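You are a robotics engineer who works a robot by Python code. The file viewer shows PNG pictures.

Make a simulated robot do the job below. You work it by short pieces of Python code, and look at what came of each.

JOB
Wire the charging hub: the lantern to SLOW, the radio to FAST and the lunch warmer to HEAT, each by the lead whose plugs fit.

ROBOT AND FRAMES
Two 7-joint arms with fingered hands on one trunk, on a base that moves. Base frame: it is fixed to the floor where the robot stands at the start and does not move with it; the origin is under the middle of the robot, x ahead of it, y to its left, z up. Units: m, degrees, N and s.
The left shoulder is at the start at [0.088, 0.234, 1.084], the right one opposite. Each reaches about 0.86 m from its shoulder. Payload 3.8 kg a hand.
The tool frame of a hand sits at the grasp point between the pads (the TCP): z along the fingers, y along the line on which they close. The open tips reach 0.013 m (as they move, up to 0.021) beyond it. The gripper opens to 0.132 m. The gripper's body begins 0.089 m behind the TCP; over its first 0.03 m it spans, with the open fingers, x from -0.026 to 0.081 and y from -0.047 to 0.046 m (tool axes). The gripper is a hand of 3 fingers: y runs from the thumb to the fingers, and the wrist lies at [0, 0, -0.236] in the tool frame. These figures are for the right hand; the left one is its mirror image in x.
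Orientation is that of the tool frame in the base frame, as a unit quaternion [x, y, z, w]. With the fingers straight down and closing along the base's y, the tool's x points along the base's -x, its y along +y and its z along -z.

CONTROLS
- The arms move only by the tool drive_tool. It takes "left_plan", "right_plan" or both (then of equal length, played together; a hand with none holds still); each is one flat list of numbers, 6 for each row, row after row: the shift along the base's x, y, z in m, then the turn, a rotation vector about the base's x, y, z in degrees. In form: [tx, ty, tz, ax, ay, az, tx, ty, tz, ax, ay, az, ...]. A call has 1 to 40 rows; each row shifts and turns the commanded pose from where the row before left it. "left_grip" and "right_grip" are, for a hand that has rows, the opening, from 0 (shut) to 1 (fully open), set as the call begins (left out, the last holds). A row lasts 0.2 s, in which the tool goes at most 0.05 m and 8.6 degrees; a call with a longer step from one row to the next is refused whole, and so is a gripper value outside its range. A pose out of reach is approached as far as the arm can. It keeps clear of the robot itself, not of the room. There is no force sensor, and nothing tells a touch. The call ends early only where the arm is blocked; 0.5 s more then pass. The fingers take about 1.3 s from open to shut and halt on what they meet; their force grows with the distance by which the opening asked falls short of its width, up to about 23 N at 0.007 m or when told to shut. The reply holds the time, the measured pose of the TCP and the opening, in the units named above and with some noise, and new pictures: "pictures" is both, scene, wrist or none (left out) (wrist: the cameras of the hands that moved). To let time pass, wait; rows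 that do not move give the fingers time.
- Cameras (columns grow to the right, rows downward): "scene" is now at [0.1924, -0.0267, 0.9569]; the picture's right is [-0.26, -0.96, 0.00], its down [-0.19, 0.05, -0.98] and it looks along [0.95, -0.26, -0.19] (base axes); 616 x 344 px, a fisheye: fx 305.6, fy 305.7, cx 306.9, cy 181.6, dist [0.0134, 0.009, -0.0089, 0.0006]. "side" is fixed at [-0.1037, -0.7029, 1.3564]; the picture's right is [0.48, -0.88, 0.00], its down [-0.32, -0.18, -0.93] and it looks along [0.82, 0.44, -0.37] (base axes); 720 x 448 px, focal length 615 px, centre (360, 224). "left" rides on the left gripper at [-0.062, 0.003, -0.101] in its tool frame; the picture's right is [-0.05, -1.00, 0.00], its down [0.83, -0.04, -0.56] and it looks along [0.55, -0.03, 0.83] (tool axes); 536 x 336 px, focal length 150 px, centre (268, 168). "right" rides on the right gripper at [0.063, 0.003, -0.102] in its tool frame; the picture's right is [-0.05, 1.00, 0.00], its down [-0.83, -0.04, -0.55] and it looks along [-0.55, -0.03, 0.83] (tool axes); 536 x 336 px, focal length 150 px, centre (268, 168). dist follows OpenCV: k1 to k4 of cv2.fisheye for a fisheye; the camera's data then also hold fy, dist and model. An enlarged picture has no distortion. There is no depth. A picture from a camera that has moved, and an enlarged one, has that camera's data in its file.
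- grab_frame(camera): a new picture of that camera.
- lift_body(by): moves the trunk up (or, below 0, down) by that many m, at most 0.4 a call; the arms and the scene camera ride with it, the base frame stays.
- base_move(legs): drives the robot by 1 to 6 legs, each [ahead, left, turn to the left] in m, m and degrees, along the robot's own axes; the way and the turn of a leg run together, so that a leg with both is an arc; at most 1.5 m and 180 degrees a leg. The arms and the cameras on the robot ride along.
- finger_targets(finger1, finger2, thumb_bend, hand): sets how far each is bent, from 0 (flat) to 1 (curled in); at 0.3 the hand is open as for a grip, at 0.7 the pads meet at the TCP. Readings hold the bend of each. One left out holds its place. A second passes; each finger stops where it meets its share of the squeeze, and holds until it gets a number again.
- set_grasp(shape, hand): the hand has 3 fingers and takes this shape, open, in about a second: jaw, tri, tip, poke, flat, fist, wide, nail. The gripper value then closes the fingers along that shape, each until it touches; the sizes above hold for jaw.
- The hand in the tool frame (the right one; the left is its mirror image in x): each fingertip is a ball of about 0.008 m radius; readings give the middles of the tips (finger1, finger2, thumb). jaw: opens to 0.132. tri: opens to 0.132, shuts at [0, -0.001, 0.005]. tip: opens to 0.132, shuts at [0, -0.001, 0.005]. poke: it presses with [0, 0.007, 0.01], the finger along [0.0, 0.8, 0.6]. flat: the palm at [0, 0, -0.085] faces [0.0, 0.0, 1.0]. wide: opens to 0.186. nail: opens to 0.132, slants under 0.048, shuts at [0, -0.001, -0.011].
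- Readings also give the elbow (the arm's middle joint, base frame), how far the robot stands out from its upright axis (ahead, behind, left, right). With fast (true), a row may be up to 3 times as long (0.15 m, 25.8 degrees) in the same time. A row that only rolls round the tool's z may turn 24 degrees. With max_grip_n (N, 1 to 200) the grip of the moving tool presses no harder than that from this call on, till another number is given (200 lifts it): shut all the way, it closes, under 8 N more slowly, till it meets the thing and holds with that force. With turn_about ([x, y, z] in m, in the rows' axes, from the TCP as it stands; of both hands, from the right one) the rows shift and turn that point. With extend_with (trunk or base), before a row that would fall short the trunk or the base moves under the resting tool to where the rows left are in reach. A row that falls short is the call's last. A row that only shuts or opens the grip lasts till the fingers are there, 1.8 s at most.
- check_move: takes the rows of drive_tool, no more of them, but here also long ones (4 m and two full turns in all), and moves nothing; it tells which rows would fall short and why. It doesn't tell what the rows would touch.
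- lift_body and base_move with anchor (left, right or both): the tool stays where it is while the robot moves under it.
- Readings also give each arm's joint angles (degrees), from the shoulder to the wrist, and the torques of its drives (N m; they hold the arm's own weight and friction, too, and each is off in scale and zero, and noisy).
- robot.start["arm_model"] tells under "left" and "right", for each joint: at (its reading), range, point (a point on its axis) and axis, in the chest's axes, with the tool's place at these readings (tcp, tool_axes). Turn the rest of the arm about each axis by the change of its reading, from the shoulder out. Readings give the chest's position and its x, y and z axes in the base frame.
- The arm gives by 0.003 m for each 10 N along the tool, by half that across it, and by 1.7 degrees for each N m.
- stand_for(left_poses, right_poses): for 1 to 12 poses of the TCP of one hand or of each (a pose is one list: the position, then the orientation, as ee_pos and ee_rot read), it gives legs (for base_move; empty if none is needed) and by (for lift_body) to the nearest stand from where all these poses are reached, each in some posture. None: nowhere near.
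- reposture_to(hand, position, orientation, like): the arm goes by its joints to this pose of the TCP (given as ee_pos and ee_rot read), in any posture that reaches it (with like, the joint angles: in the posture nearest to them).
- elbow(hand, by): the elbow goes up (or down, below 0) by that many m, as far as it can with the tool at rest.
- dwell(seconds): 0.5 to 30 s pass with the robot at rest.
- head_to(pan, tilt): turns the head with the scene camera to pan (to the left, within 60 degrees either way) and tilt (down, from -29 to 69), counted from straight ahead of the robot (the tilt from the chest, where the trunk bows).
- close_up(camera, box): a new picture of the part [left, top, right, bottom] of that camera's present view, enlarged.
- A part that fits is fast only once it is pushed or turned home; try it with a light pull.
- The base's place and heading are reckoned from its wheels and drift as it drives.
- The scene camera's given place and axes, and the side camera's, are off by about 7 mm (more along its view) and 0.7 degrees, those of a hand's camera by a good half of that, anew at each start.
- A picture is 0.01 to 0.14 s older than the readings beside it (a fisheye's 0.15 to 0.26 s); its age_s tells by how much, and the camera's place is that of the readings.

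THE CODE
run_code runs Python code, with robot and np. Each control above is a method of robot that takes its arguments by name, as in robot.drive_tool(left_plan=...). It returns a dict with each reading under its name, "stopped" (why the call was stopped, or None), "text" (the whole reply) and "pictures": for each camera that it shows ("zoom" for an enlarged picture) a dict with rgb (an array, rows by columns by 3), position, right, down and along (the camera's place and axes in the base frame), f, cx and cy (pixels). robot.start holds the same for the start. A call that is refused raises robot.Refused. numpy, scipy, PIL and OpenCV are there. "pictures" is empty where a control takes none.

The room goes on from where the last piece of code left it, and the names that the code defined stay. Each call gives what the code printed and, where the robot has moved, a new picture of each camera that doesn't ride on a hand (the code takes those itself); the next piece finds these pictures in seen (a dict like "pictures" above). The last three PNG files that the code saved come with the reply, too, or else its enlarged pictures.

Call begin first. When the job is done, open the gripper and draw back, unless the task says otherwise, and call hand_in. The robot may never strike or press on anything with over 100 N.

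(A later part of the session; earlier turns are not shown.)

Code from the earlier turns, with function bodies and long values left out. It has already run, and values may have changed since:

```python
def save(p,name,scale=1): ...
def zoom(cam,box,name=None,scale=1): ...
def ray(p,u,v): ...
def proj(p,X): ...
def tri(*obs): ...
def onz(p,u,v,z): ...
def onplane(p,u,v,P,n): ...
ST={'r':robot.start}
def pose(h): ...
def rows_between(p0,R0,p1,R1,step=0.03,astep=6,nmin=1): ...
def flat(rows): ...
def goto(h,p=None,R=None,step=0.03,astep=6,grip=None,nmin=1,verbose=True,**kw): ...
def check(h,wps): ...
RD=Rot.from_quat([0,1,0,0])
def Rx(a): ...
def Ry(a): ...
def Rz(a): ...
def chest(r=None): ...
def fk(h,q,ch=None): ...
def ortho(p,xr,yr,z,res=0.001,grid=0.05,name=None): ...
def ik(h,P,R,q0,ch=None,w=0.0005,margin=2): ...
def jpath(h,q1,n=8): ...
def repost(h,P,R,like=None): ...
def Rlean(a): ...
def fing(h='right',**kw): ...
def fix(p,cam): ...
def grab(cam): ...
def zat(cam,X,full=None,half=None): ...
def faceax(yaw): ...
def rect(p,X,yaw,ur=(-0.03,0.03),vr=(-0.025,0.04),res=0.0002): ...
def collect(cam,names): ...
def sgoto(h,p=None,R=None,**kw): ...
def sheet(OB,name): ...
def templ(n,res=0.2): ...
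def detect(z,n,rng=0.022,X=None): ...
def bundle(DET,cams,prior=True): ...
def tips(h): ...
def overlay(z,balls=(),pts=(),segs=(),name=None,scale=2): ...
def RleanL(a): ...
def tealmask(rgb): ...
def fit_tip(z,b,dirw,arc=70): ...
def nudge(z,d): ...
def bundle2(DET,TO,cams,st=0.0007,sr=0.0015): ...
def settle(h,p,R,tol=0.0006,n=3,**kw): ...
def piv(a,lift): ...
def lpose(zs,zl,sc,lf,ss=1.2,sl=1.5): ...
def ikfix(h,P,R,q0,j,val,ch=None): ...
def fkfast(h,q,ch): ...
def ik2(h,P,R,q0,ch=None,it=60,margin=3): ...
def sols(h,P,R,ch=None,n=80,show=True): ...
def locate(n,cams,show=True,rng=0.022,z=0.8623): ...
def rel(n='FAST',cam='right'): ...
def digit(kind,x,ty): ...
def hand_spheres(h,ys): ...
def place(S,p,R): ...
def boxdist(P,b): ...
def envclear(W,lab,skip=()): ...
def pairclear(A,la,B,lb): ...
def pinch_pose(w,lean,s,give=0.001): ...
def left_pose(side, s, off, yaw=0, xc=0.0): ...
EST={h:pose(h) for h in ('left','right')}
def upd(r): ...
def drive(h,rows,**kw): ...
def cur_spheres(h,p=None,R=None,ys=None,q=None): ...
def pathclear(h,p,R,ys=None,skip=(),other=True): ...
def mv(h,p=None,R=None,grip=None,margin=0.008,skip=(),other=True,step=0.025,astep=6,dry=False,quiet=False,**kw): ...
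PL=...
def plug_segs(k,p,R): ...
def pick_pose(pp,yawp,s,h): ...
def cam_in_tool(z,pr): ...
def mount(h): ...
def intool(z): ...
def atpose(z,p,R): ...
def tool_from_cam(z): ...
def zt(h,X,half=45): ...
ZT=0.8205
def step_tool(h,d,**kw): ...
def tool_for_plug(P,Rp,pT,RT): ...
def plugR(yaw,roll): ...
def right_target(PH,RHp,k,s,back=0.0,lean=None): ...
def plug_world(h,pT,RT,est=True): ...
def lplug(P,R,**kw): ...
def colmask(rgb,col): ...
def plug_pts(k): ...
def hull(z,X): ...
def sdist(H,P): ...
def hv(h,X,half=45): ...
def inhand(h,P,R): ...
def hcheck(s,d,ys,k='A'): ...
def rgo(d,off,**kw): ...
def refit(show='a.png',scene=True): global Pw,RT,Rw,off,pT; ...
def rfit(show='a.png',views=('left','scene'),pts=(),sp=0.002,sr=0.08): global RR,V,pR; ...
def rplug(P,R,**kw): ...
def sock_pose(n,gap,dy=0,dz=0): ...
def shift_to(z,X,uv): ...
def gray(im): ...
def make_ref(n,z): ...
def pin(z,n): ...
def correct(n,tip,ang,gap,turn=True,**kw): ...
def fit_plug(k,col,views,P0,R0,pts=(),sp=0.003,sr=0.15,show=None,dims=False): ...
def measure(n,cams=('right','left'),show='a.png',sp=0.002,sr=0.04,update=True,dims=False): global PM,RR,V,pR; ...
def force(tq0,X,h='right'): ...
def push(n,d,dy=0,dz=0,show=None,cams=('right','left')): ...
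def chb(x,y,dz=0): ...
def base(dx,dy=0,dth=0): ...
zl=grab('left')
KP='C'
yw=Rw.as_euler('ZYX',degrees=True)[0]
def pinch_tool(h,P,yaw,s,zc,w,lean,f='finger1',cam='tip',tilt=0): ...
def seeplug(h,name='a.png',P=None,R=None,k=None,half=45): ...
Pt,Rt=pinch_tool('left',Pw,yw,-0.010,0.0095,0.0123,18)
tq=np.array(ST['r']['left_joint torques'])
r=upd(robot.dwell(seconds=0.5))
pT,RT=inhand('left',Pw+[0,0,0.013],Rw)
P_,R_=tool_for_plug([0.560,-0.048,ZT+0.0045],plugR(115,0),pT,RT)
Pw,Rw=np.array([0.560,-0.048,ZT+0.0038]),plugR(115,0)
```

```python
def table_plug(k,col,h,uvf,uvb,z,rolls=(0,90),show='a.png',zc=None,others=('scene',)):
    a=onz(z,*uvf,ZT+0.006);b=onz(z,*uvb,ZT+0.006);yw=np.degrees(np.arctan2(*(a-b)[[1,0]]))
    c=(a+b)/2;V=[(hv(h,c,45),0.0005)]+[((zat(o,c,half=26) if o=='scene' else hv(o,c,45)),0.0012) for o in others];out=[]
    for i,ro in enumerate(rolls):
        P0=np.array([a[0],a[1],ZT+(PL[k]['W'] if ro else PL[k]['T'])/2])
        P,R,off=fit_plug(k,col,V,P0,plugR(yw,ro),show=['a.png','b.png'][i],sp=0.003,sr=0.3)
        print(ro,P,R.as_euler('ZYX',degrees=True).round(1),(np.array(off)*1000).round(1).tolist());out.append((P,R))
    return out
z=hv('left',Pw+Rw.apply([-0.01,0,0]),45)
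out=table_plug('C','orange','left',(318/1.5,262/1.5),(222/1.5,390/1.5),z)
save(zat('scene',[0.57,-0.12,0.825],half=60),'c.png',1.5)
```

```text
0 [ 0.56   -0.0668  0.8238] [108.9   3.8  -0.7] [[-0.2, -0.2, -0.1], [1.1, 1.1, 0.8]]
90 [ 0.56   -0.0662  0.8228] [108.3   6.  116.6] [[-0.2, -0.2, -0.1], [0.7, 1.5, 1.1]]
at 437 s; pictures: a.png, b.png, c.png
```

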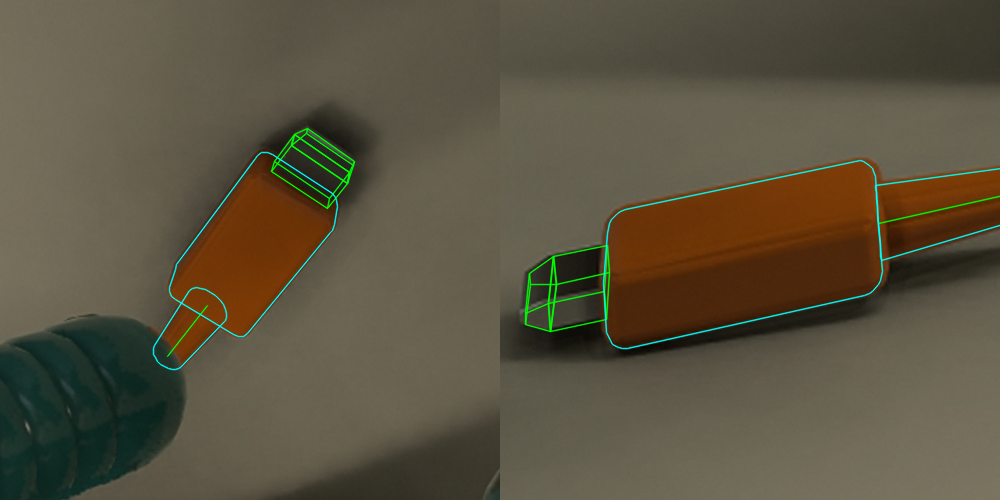

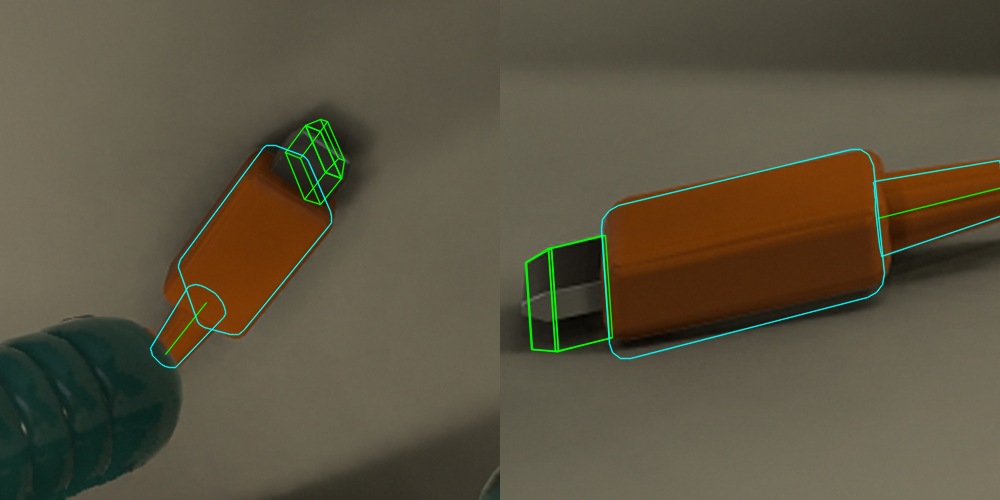

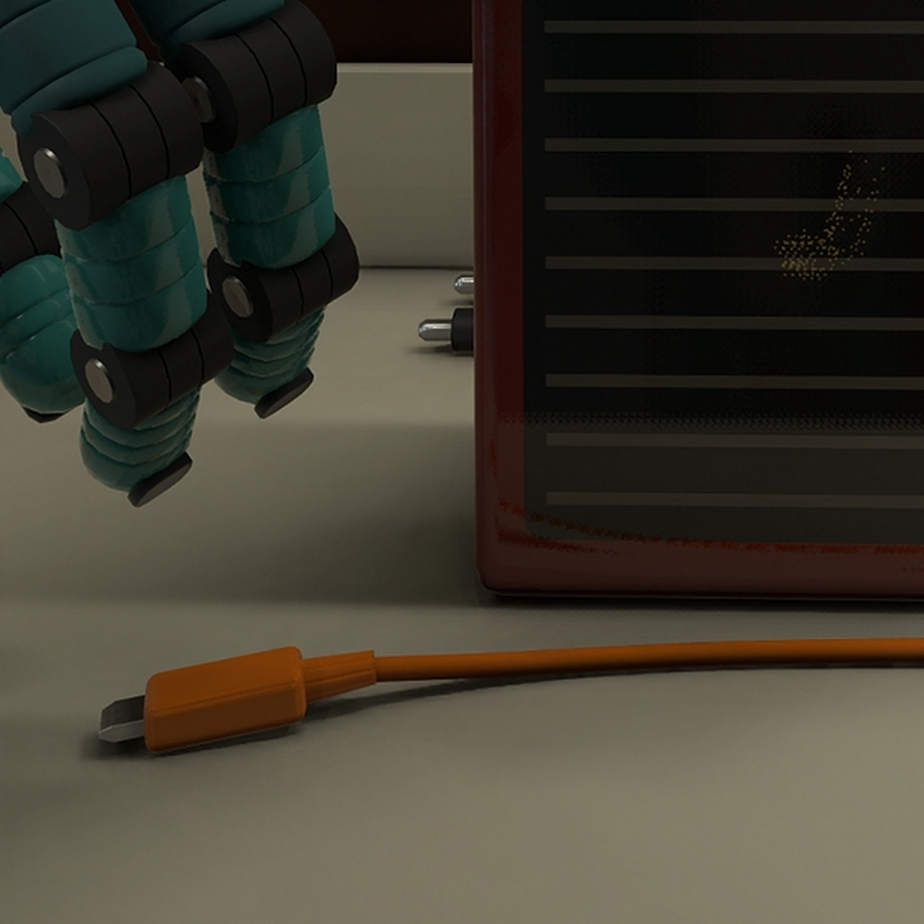

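```python
Pw,Rw=out[0];yw=108.9
Pc=Pw+Rw.apply([-0.0115,0,0])
mv('left',[Pc[0]-0.004,Pc[1]+0.012,0.89],Rz(yw)*RD)
r=upd(robot.set_grasp(shape='nail',hand='left'));print(r['left_opening'],r['left_fingertips'])
for g in (0.36,0.17,0.08,0.0,0.17):
    r=drive('left',[[0]*6],left_grip=g);r=upd(robot.dwell(seconds=0.5));print(g,r['left_opening'],r['left_bend'],(np.array(r['left_fingertips'])*1000).round(1).tolist())
    if g==0.08: save(zat('scene',EST['left'][0],half=50),'c.png')
save(zat('scene',EST['left'][0],half=50),'b.png');seeplug('left',half=70)
```

```text
left [ 0.5604 -0.0664  0.8896] err [ 0.7 -0.7 -0.4] [ 0.1 -0.2  0.1] open 0.0286 q [126, 60, -92, 105, -76, 79, 88] {}
0.1316 [[-0.0116, 0.072, 0.0058], [0.0122, 0.0702, 0.0059], [0.0001, -0.0729, 0.0051]]
0.36 0.0486 [0.59, 0.59, 0.42] [[-12.0, 32.6, -11.3], [12.6, 31.7, -10.6], [0.1, -33.5, -11.9]]
0.17 0.0234 [0.69, 0.69, 0.52] [[-11.5, 19.7, -10.9], [12.1, 18.5, -11.1], [0.2, -19.8, -12.4]]
0.08 0.0107 [0.72, 0.72, 0.57] [[-12.1, 13.3, -11.1], [11.5, 13.2, -10.9], [0.7, -14.4, -11.3]]
0.0 0.0 [0.77, 0.77, 0.89] [[-12.2, 1.1, -11.7], [12.4, 1.7, -14.3], [0.5, -4.7, -14.5]]
0.17 0.0218 [0.69, 0.69, 0.52] [[-12.2, 19.6, -10.3], [12.2, 19.0, -10.9], [0.1, -19.8, -12.6]]
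at 450 s; pictures: scene, side, c.png, b.png, a.png
```

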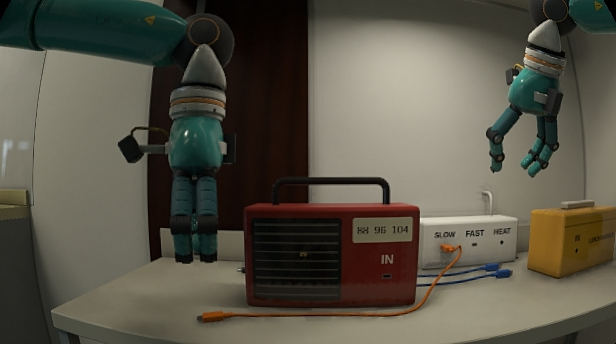

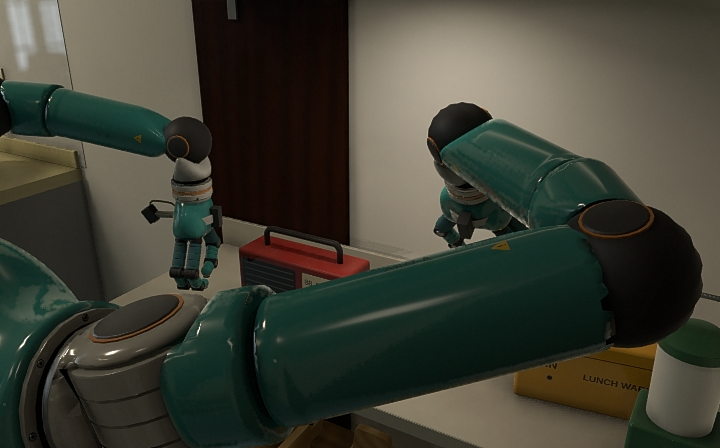

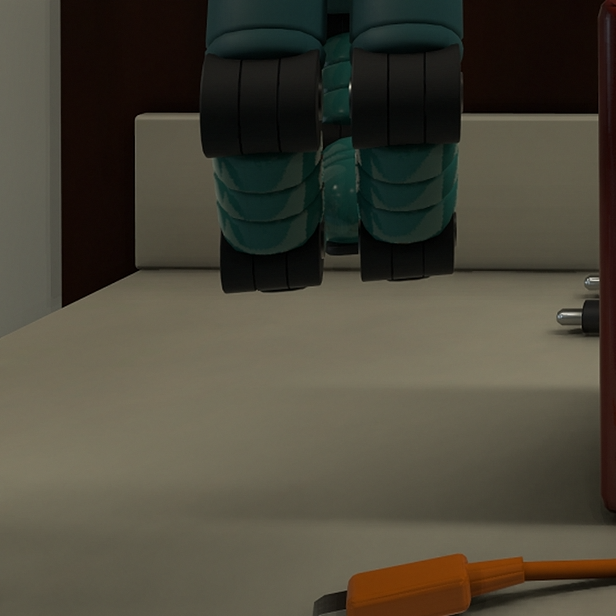

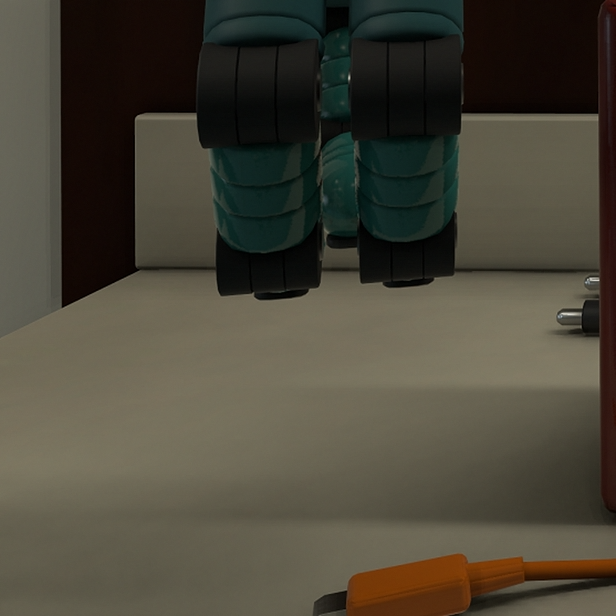

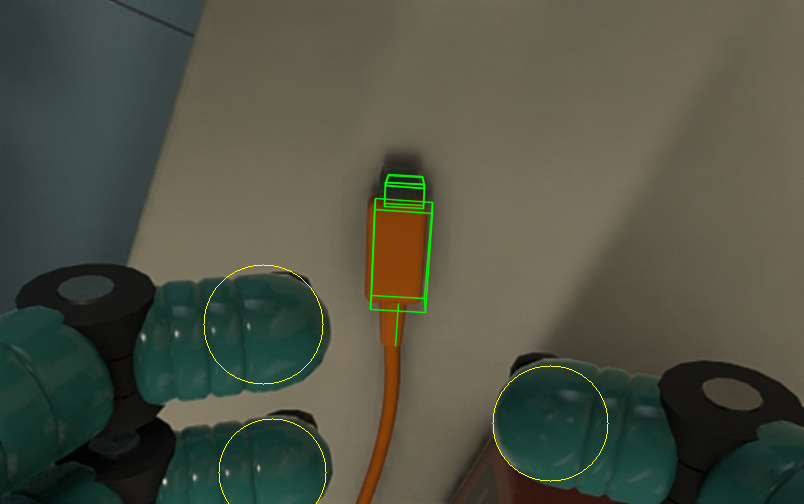

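```python
def nail_spheres_patch():
    pass
Pc=Pw+Rw.apply([-0.0115,0.0006,0])
p,R=EST['left']
drive('left',rows_between(p,R,np.array([Pc[0],Pc[1],ZT+0.012]),Rz(yw)*RD,0.012,4))
tq=np.array(ST['r']['left_joint torques'])
for zt_ in (0.006,0.003,0.001,-0.001,-0.0025):
    p,R=EST['left'];r=drive('left',[[Pc[0]-p[0],Pc[1]-p[1],ZT+zt_-p[2],0,0,0]]);r=upd(robot.dwell(seconds=0.5))
    F=force(tq,Pc,'left');print(zt_,r['left_ee_pos'],F.round(1),(np.array(r['left_fingertips'])*1000).round(1).tolist())
    if zt_==0.006: tq=np.array(r['left_joint torques'])
    elif F[2]<-2.5: break
save(zat('scene',Pc,half=30),'b.png');seeplug('left')
```

```text
0.006 [0.5643, -0.079, 0.8267] [-0.6  0.2  0. ] [[-12.2, 19.6, -10.3], [12.2, 19.0, -10.9], [0.1, -19.8, -12.6]]
0.003 [0.5632, -0.0777, 0.8229] [-0.2 -0.2  0.1] [[-12.2, 19.6, -10.3], [12.2, 19.0, -10.9], [0.1, -19.8, -12.6]]
0.001 [0.5624, -0.0782, 0.8223] [0.  0.  0.4] [[-12.2, 19.6, -10.3], [12.2, 19.0, -10.9], [0.1, -19.8, -12.6]]
-0.001 [0.5641, -0.0777, 0.8196] [ 0.  -0.2  0.3] [[-12.2, 19.6, -10.3], [12.2, 19.0, -10.9], [0.1, -19.8, -12.6]]
-0.0025 [0.563, -0.0774, 0.8178] [-0.1 -0.   0.1] [[-12.2, 19.6, -10.3], [12.2, 19.0, -10.9], [0.1, -19.8, -12.6]]
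at 456 s; pictures: scene, side, b.png, a.png
```

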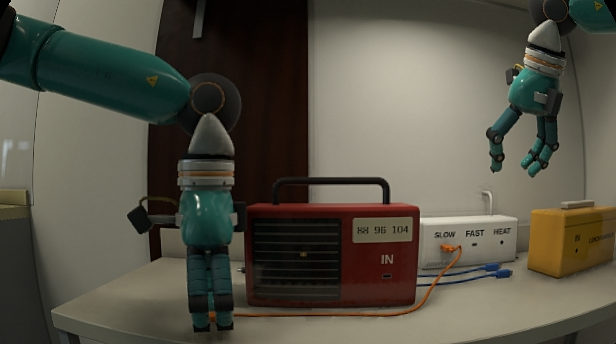

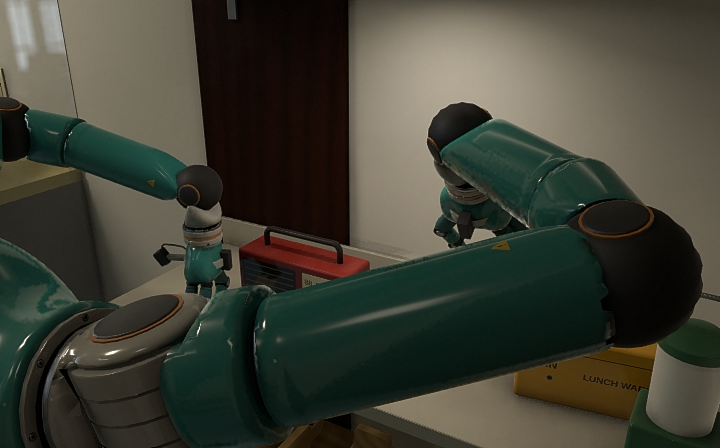

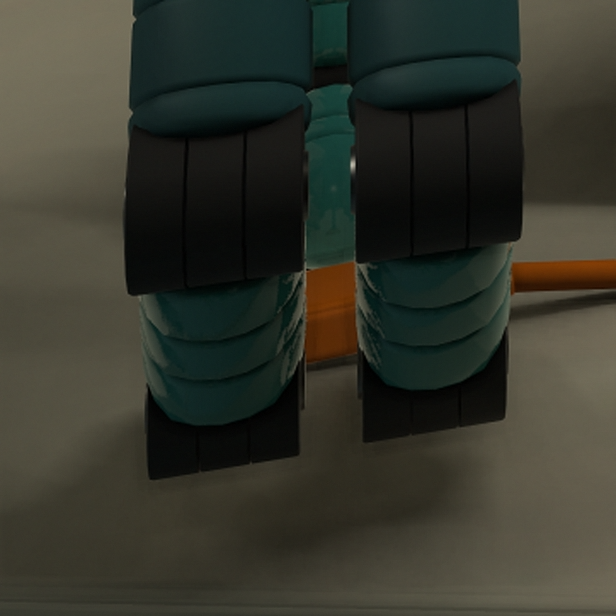

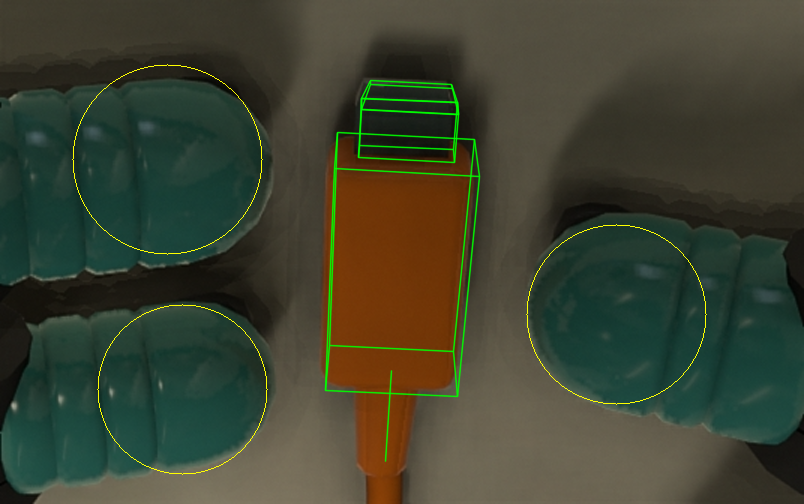

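```python
for zt_ in (-0.0037,-0.0049,-0.006):
    p,R=EST['left'];r=drive('left',[[Pc[0]-p[0],Pc[1]-p[1],ZT+zt_-p[2],0,0,0]]);r=upd(robot.dwell(seconds=0.5))
    F=force(tq,Pc,'left');print(zt_,r['left_ee_pos'],F.round(1),(np.array(r['left_fingertips'])*1000).round(1).tolist(),r['left_joint torques'])
    if F[2]<-2.0: break
save(zat('scene',Pc,half=30),'b.png');seeplug('left')
```

```text
-0.0037 [0.5623, -0.0775, 0.8167] [ 0.1 -0.2  0.2] [[-12.2, 19.6, -10.3], [12.2, 19.0, -10.9], [0.1, -19.8, -12.6]] [15.79, 2.5, 4.97, -1.42, 0.08, -0.08, -0.13]
-0.0049 [0.5622, -0.0776, 0.8164] [ 0.1 -0.1 -2.9] [[-12.2, 19.6, -10.3], [12.2, 19.0, -10.9], [0.1, -21.2, -12.7]] [15.34, 2.56, 3.72, -1.48, 0.11, -0.08, -0.19]
at 458 s; pictures: scene, side, b.png, a.png
```

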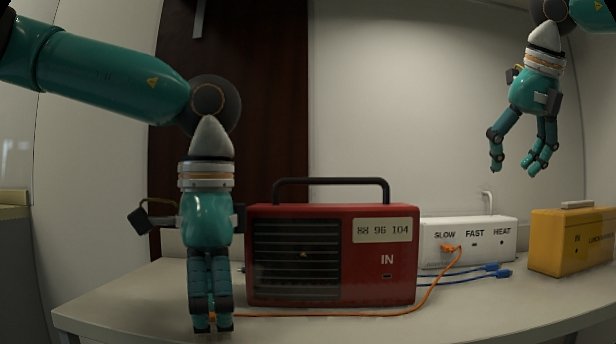

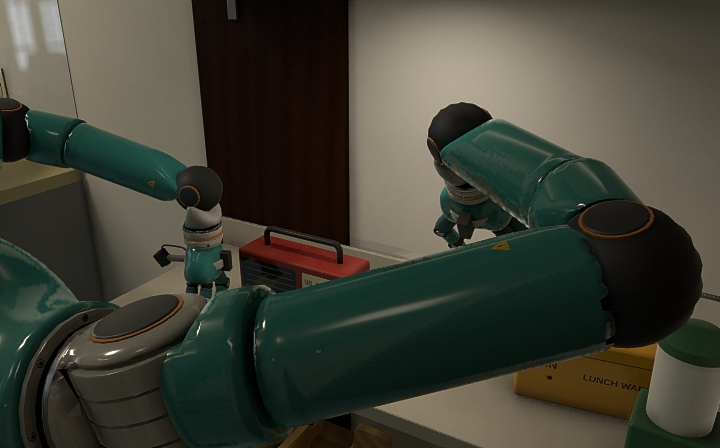

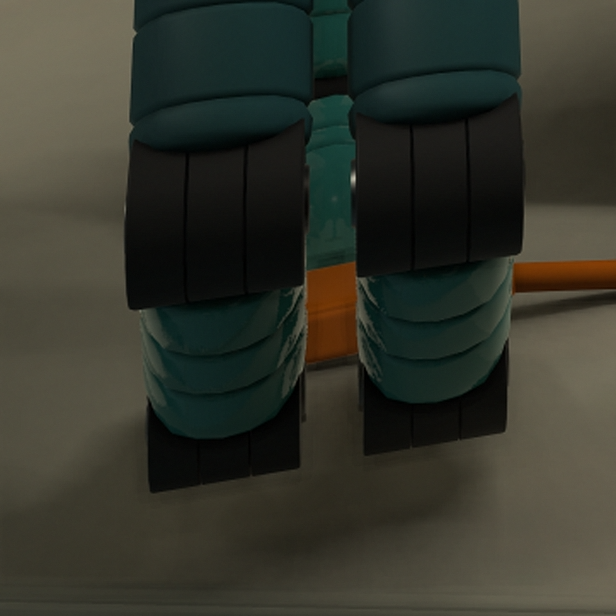

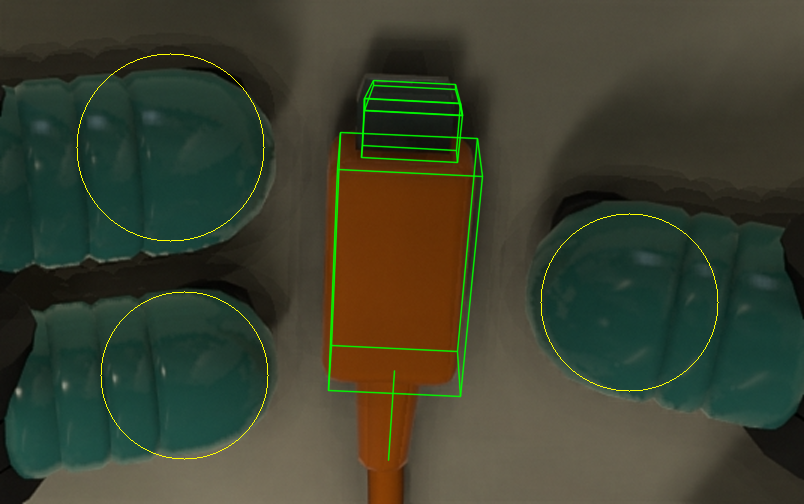

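```python
r=drive('left',[[0]*6],left_grip=0.0,max_grip_n=5);r=upd(robot.dwell(seconds=0.5));print(r['left_opening'],(np.array(r['left_fingertips'])*1000).round(1).tolist())
r=drive('left',[[0,0,0.008,0,0,0],[0,-0.004,0.008,0,0,0],[0,-0.004,0.008,0,0,0]]);r=upd(robot.dwell(seconds=0.5));print(r['left_opening'],(np.array(r['left_fingertips'])*1000).round(1).tolist())
X=EST['left'][0]+[0,0,0.008]
save(hv('left',X,45),'a.png',1.5);save(zat('scene',X,half=30),'b.png')
```

```text
0.0102 [[-11.6, 12.0, -11.4], [12.7, 12.3, -10.7], [0.7, -14.2, -12.2]]
0.0103 [[-11.6, 12.0, -11.4], [12.7, 12.3, -10.7], [0.7, -14.2, -12.2]]
at 461 s; pictures: scene, side, a.png, b.png
```

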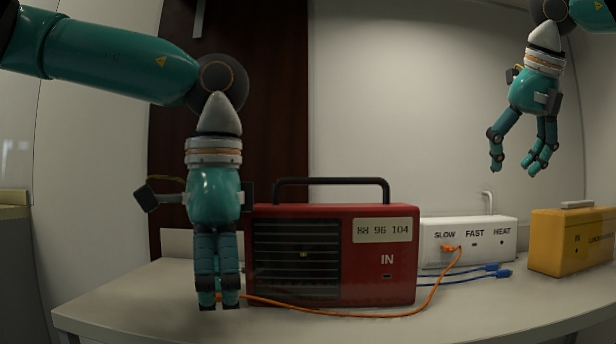

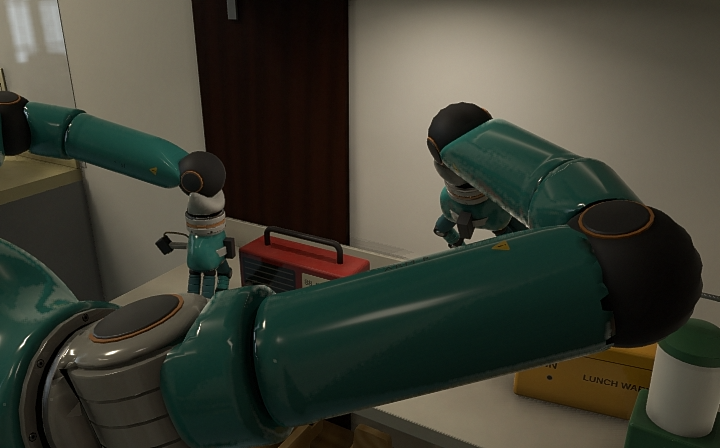

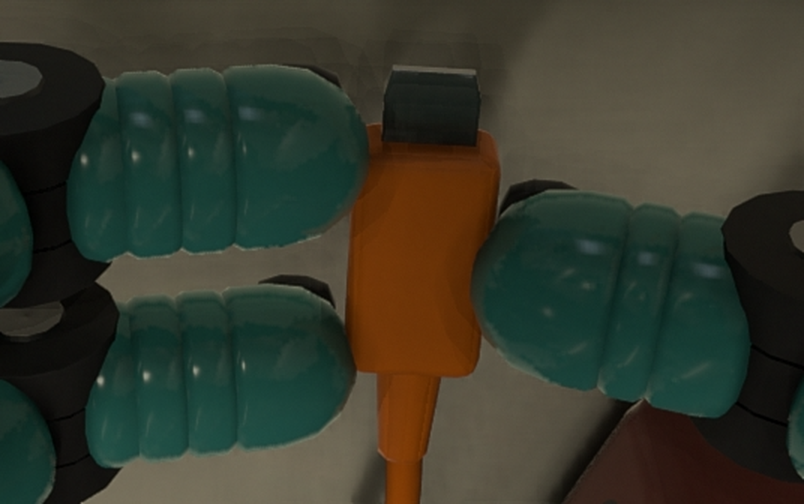

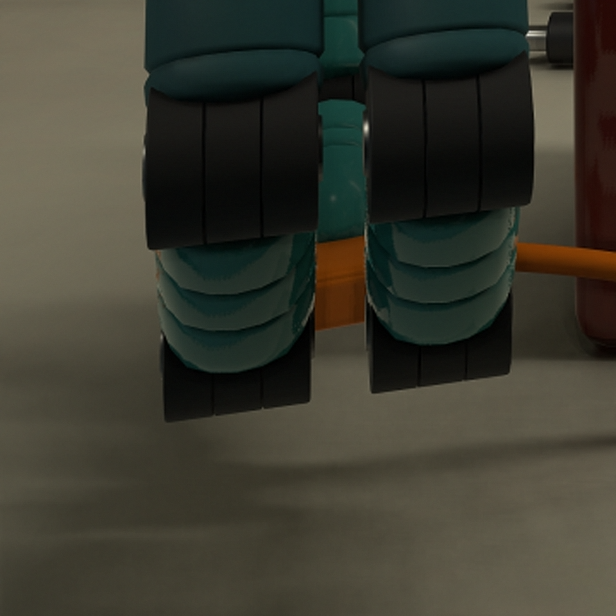

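```python
mv('right',[0.62,-0.56,1.03])
drive('left',[[0]*6],max_grip_n=8)
RL=lambda yaw,tilt=0,pitch=0: Ry(-tilt)*Rz(yaw)*Ry(-pitch)*RD
mv('left',[0.535,-0.105,0.88],RL(100),margin=0.004)
mv('left',[0.525,-0.20,0.95],RL(95,15,5))
mv('left',[0.55,-0.31,1.03],RL(90,40,15))
mv('left',[0.69,-0.35,1.04],RL(90,50,15))
r=upd(robot.dwell(seconds=0.5));print(r['left_opening'])
save(grab('left'),'a.png',2);save(zat('scene',[0.65,-0.35,0.92],half=90),'b.png',1.5)
```

```text
right [ 0.6205 -0.5604  1.0323] err [ 0.5 -0.4  2.3] [-0.  -0.2  0. ] open 0.0531 q [119, 106, -76, 114, -91, 69, -50] {}
left [ 0.5341 -0.1064  0.8791] err [-0.9 -1.4 -0.9] [ 0.1  0.3 -0. ] open 0.0093 q [125, 55, -90, 108, -77, 79, 87] {'table': (6, 'f2', 0.0), 'radio': (10, 'body', 0.0)}
left [ 0.5239 -0.1997  0.9493] err [-1.1  0.3 -0.7] [-0.4  0.4  0. ] open 0.0093 q [139, 40, -88, 106, -81, 84, 100] {'radio': (14, 'th', 0.11)}
left [ 0.5488 -0.309   1.0317] err [-1.2  1.   1.7] [-0.  -0.3  0.2] open 0.0092 q [154, 15, -92, 84, -90, 96, 102] {}
left [ 0.6903 -0.348   1.0413] err [0.3 2.  1.3] [-0.   0.3  0. ] open 0.0092 q [147, 1, -99, 46, -102, 86, 82] {}
0.0092
at 469 s; pictures: scene, side, a.png, b.png
```

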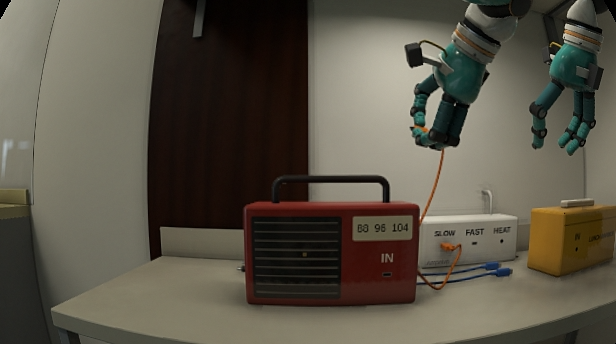

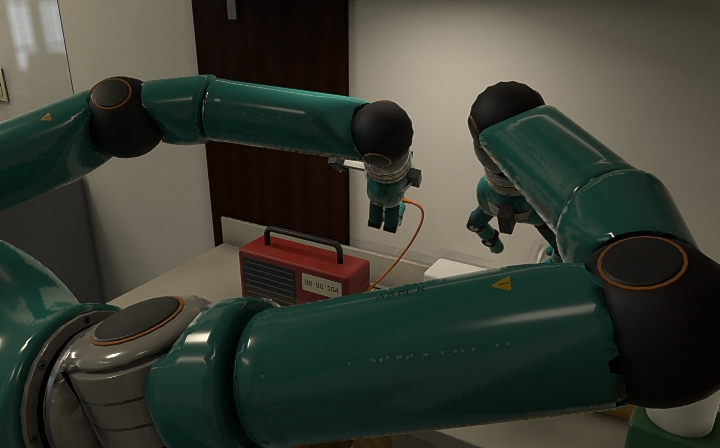

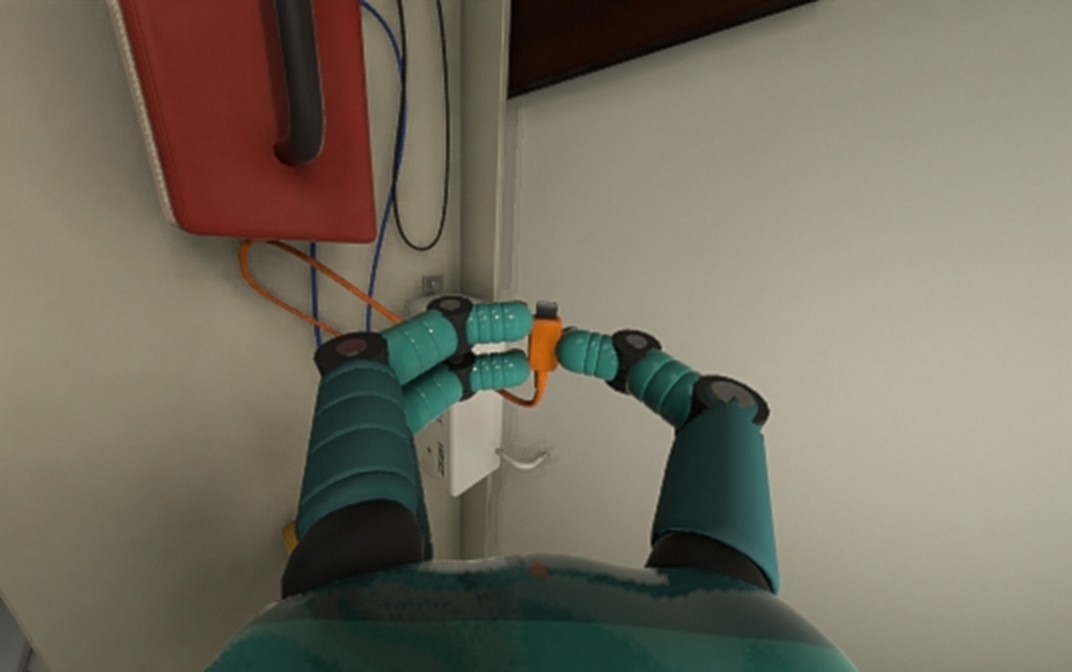

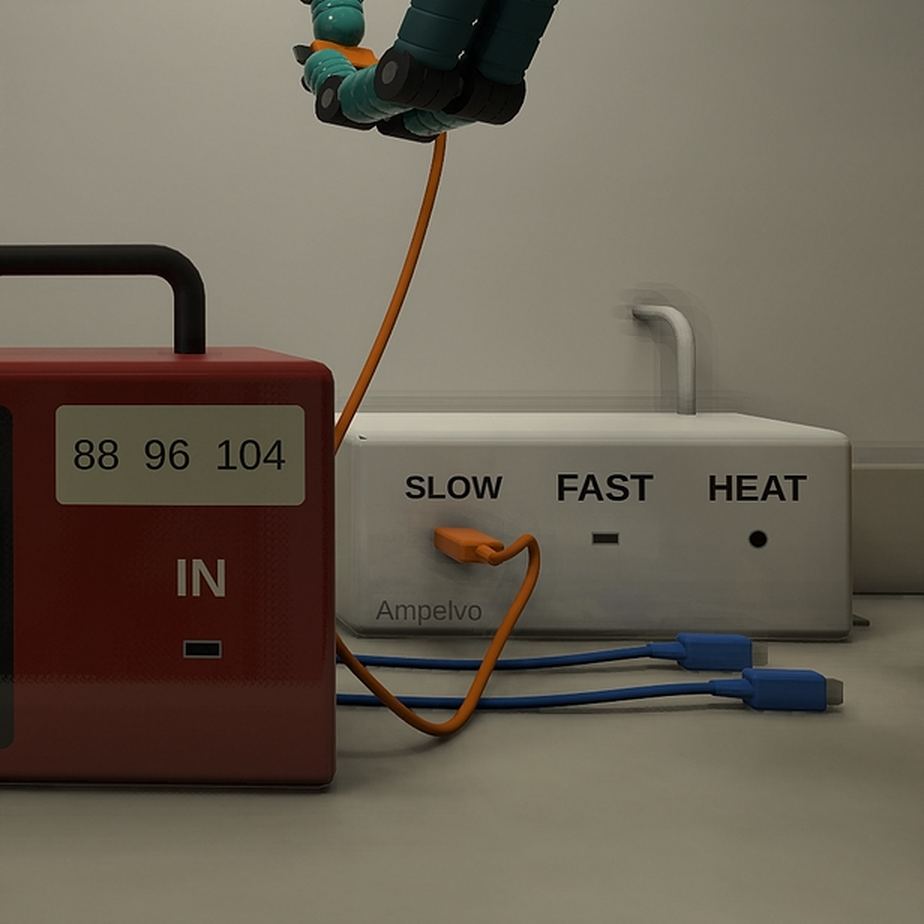

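```python
mv('left',[0.735,-0.24,1.03],RL(90,42,12))
mv('left',[0.735,-0.13,0.99],RL(95,25,5))
mv('left',[0.71,-0.075,0.90],RL(100,0,0))
r=upd(robot.dwell(seconds=0.5));print(r['left_opening'])
zl=grab('left');save(zl,'a.png',2);save(zat('scene',[0.65,-0.35,0.88],half=70),'b.png',1.2)
ortho(zl,(0.58,0.83),(-0.25,0.05),ZT+0.005,res=0.0004,name='c.png');
```

```text
left [ 0.7355 -0.2415  1.0302] err [ 0.5 -1.5  0.2] [-0.3  0.2 -0.2] open 0.0092 q [144, 22, -100, 64, -99, 80, 78] {}
left [ 0.7362 -0.1303  0.9899] err [ 1.2 -0.3 -0.1] [ 0.1 -0.   0.3] open 0.0091 q [136, 41, -95, 72, -89, 78, 67] {}
NOT MOVED left {'radio': (-2, 'f2', 0.78)} every row is in reach
Traceback (most recent call last):
  File "code114", line 3, in <module>
    mv('left',[0.71,-0.075,0.90],RL(100,0,0))
    ~~^^^^^^^^^^^^^^^^^^^^^^^^^^^^^^^^^^^^^^^
  File "code58", line 51, in mv
    raise RuntimeError('move not made')
RuntimeError: move not made
at 472 s; pictures: scene, side
```

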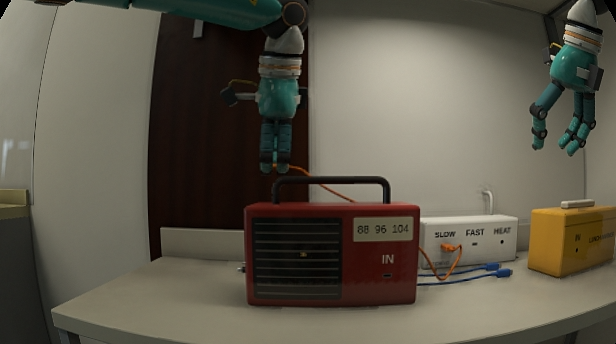

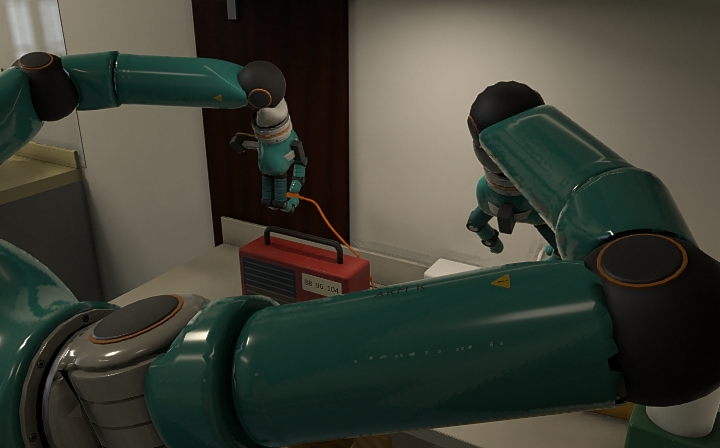

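```python
mv('left',[0.735,-0.085,0.95],RL(92,8,0))
mv('left',[0.72,-0.07,0.90],RL(92,0,0))
r=upd(robot.dwell(seconds=0.5));print(r['left_opening'])
zl=grab('left');save(zl,'a.png',2);save(zat('scene',[0.65,-0.35,0.88],half=70),'b.png',1.2)
ortho(zl,(0.58,0.83),(-0.25,0.05),ZT+0.005,res=0.0004,name='c.png');
```

```text
left [ 0.7367 -0.0851  0.9496] err [ 1.7 -0.1 -0.4] [-0.  -0.1 -0.1] open 0.0091 q [129, 42, -90, 57, -76, 84, 45] {'radio': (24, 'f2', 0.8)}
left [ 0.7209 -0.0693  0.8998] err [ 0.9  0.7 -0.2] [-0.1 -0.1 -0.2] open 0.0091 q [124, 40, -90, 54, -74, 87, 41] {'radio': (15, 'f2', 0.75)}
0.0091
at 475 s; pictures: scene, side, a.png, b.png, c.png
```

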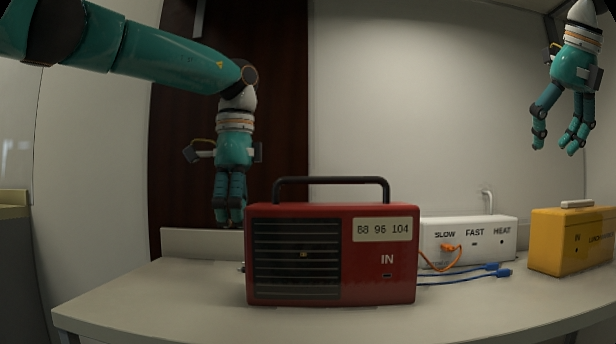

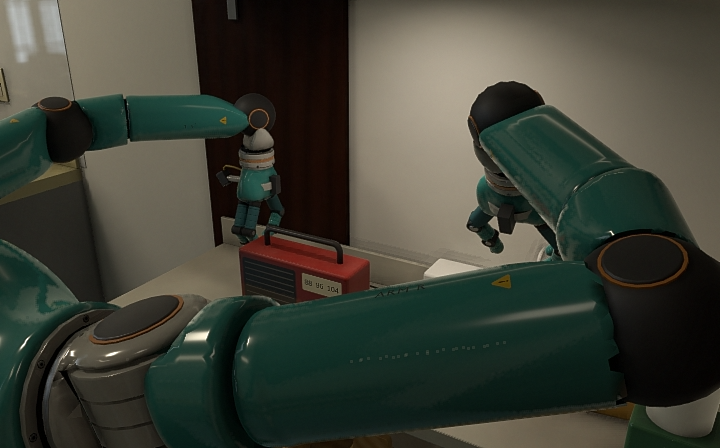

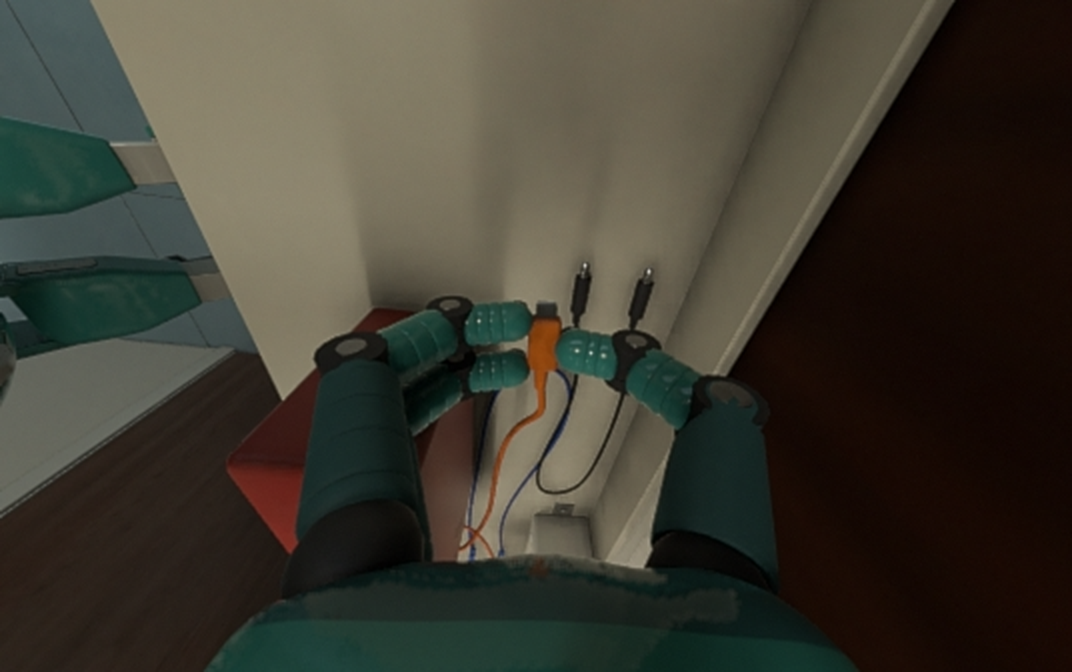

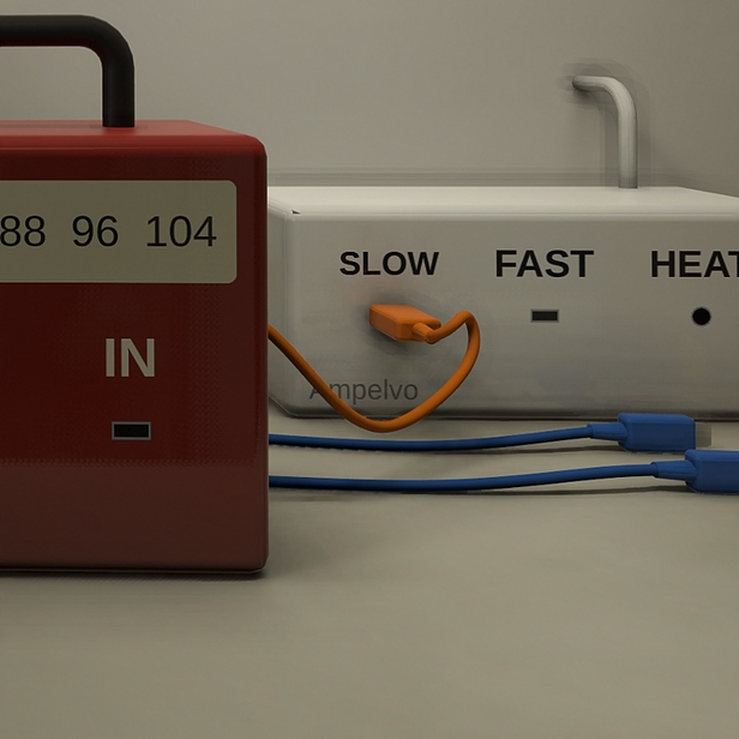

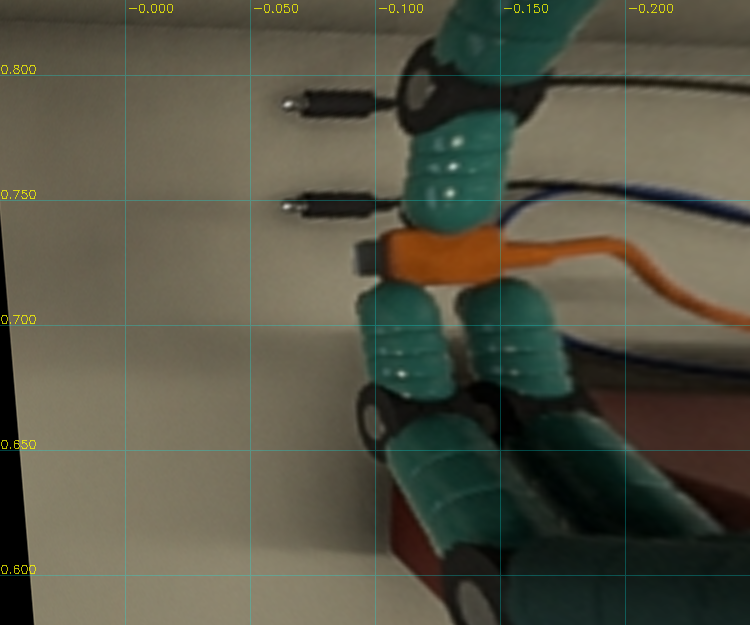

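```python
mv('left',[0.692,-0.056,0.86],RL(100),margin=0.006,step=0.012)
mv('left',[0.690,-0.054,0.826],RL(100),skip=('table',),step=0.01)
r=upd(robot.dwell(seconds=0.5));tq=np.array(r['left_joint torques'])
for zt_ in (0.0,-0.002,-0.003):
    p,R=EST['left'];r=drive('left',[[0,0,ZT+zt_-p[2],0,0,0]]);r=upd(robot.dwell(seconds=0.5))
    F=force(tq,p,'left');print(zt_,r['left_ee_pos'],F.round(1))
    if F[2]<-2.0: break
save(grab('left'),'c.png',2)
drive('left',[[0]*6],left_grip=0.17);upd(robot.dwell(seconds=0.5))
mv('left',EST['left'][0]+[0,0,0.06],skip=('table',),step=0.01)
zl=grab('left');save(zl,'a.png',2);save(zat('scene',[0.65,-0.35,0.88],half=70),'b.png',1.2)
```

```text
left [ 0.691  -0.0566  0.8599] err [-1.  -0.6 -0.1] [ 0.1 -0.1 -0. ] open 0.0091 q [120, 47, -92, 68, -76, 81, 56] {'radio': (18, 'f2', 0.0)}
left [ 0.6905 -0.0542  0.8248] err [ 0.5 -0.2 -1.2] [ 0.2  0.  -0.2] open 0.0091 q [119, 46, -95, 68, -76, 77, 56] {'radio': (13, 'cam', 1.0)}
0.0 [0.6898, -0.0544, 0.8203] [ 0.3  0.3 -0.5]
-0.002 [0.69, -0.0531, 0.8185] [ 0.2 -0.  -0.9]
-0.003 [0.6919, -0.0546, 0.8191] [ 0.5  0.1 -1.3]
left [ 0.6908 -0.054   0.8785] err [0.2 0.1 0.5] [-0.   0.1 -0.1] open 0.022 q [123, 47, -93, 68, -74, 82, 55] {'radio': (13, 'cam', 0.0)}
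at 485 s; pictures: scene, side, c.png, a.png, b.png
```

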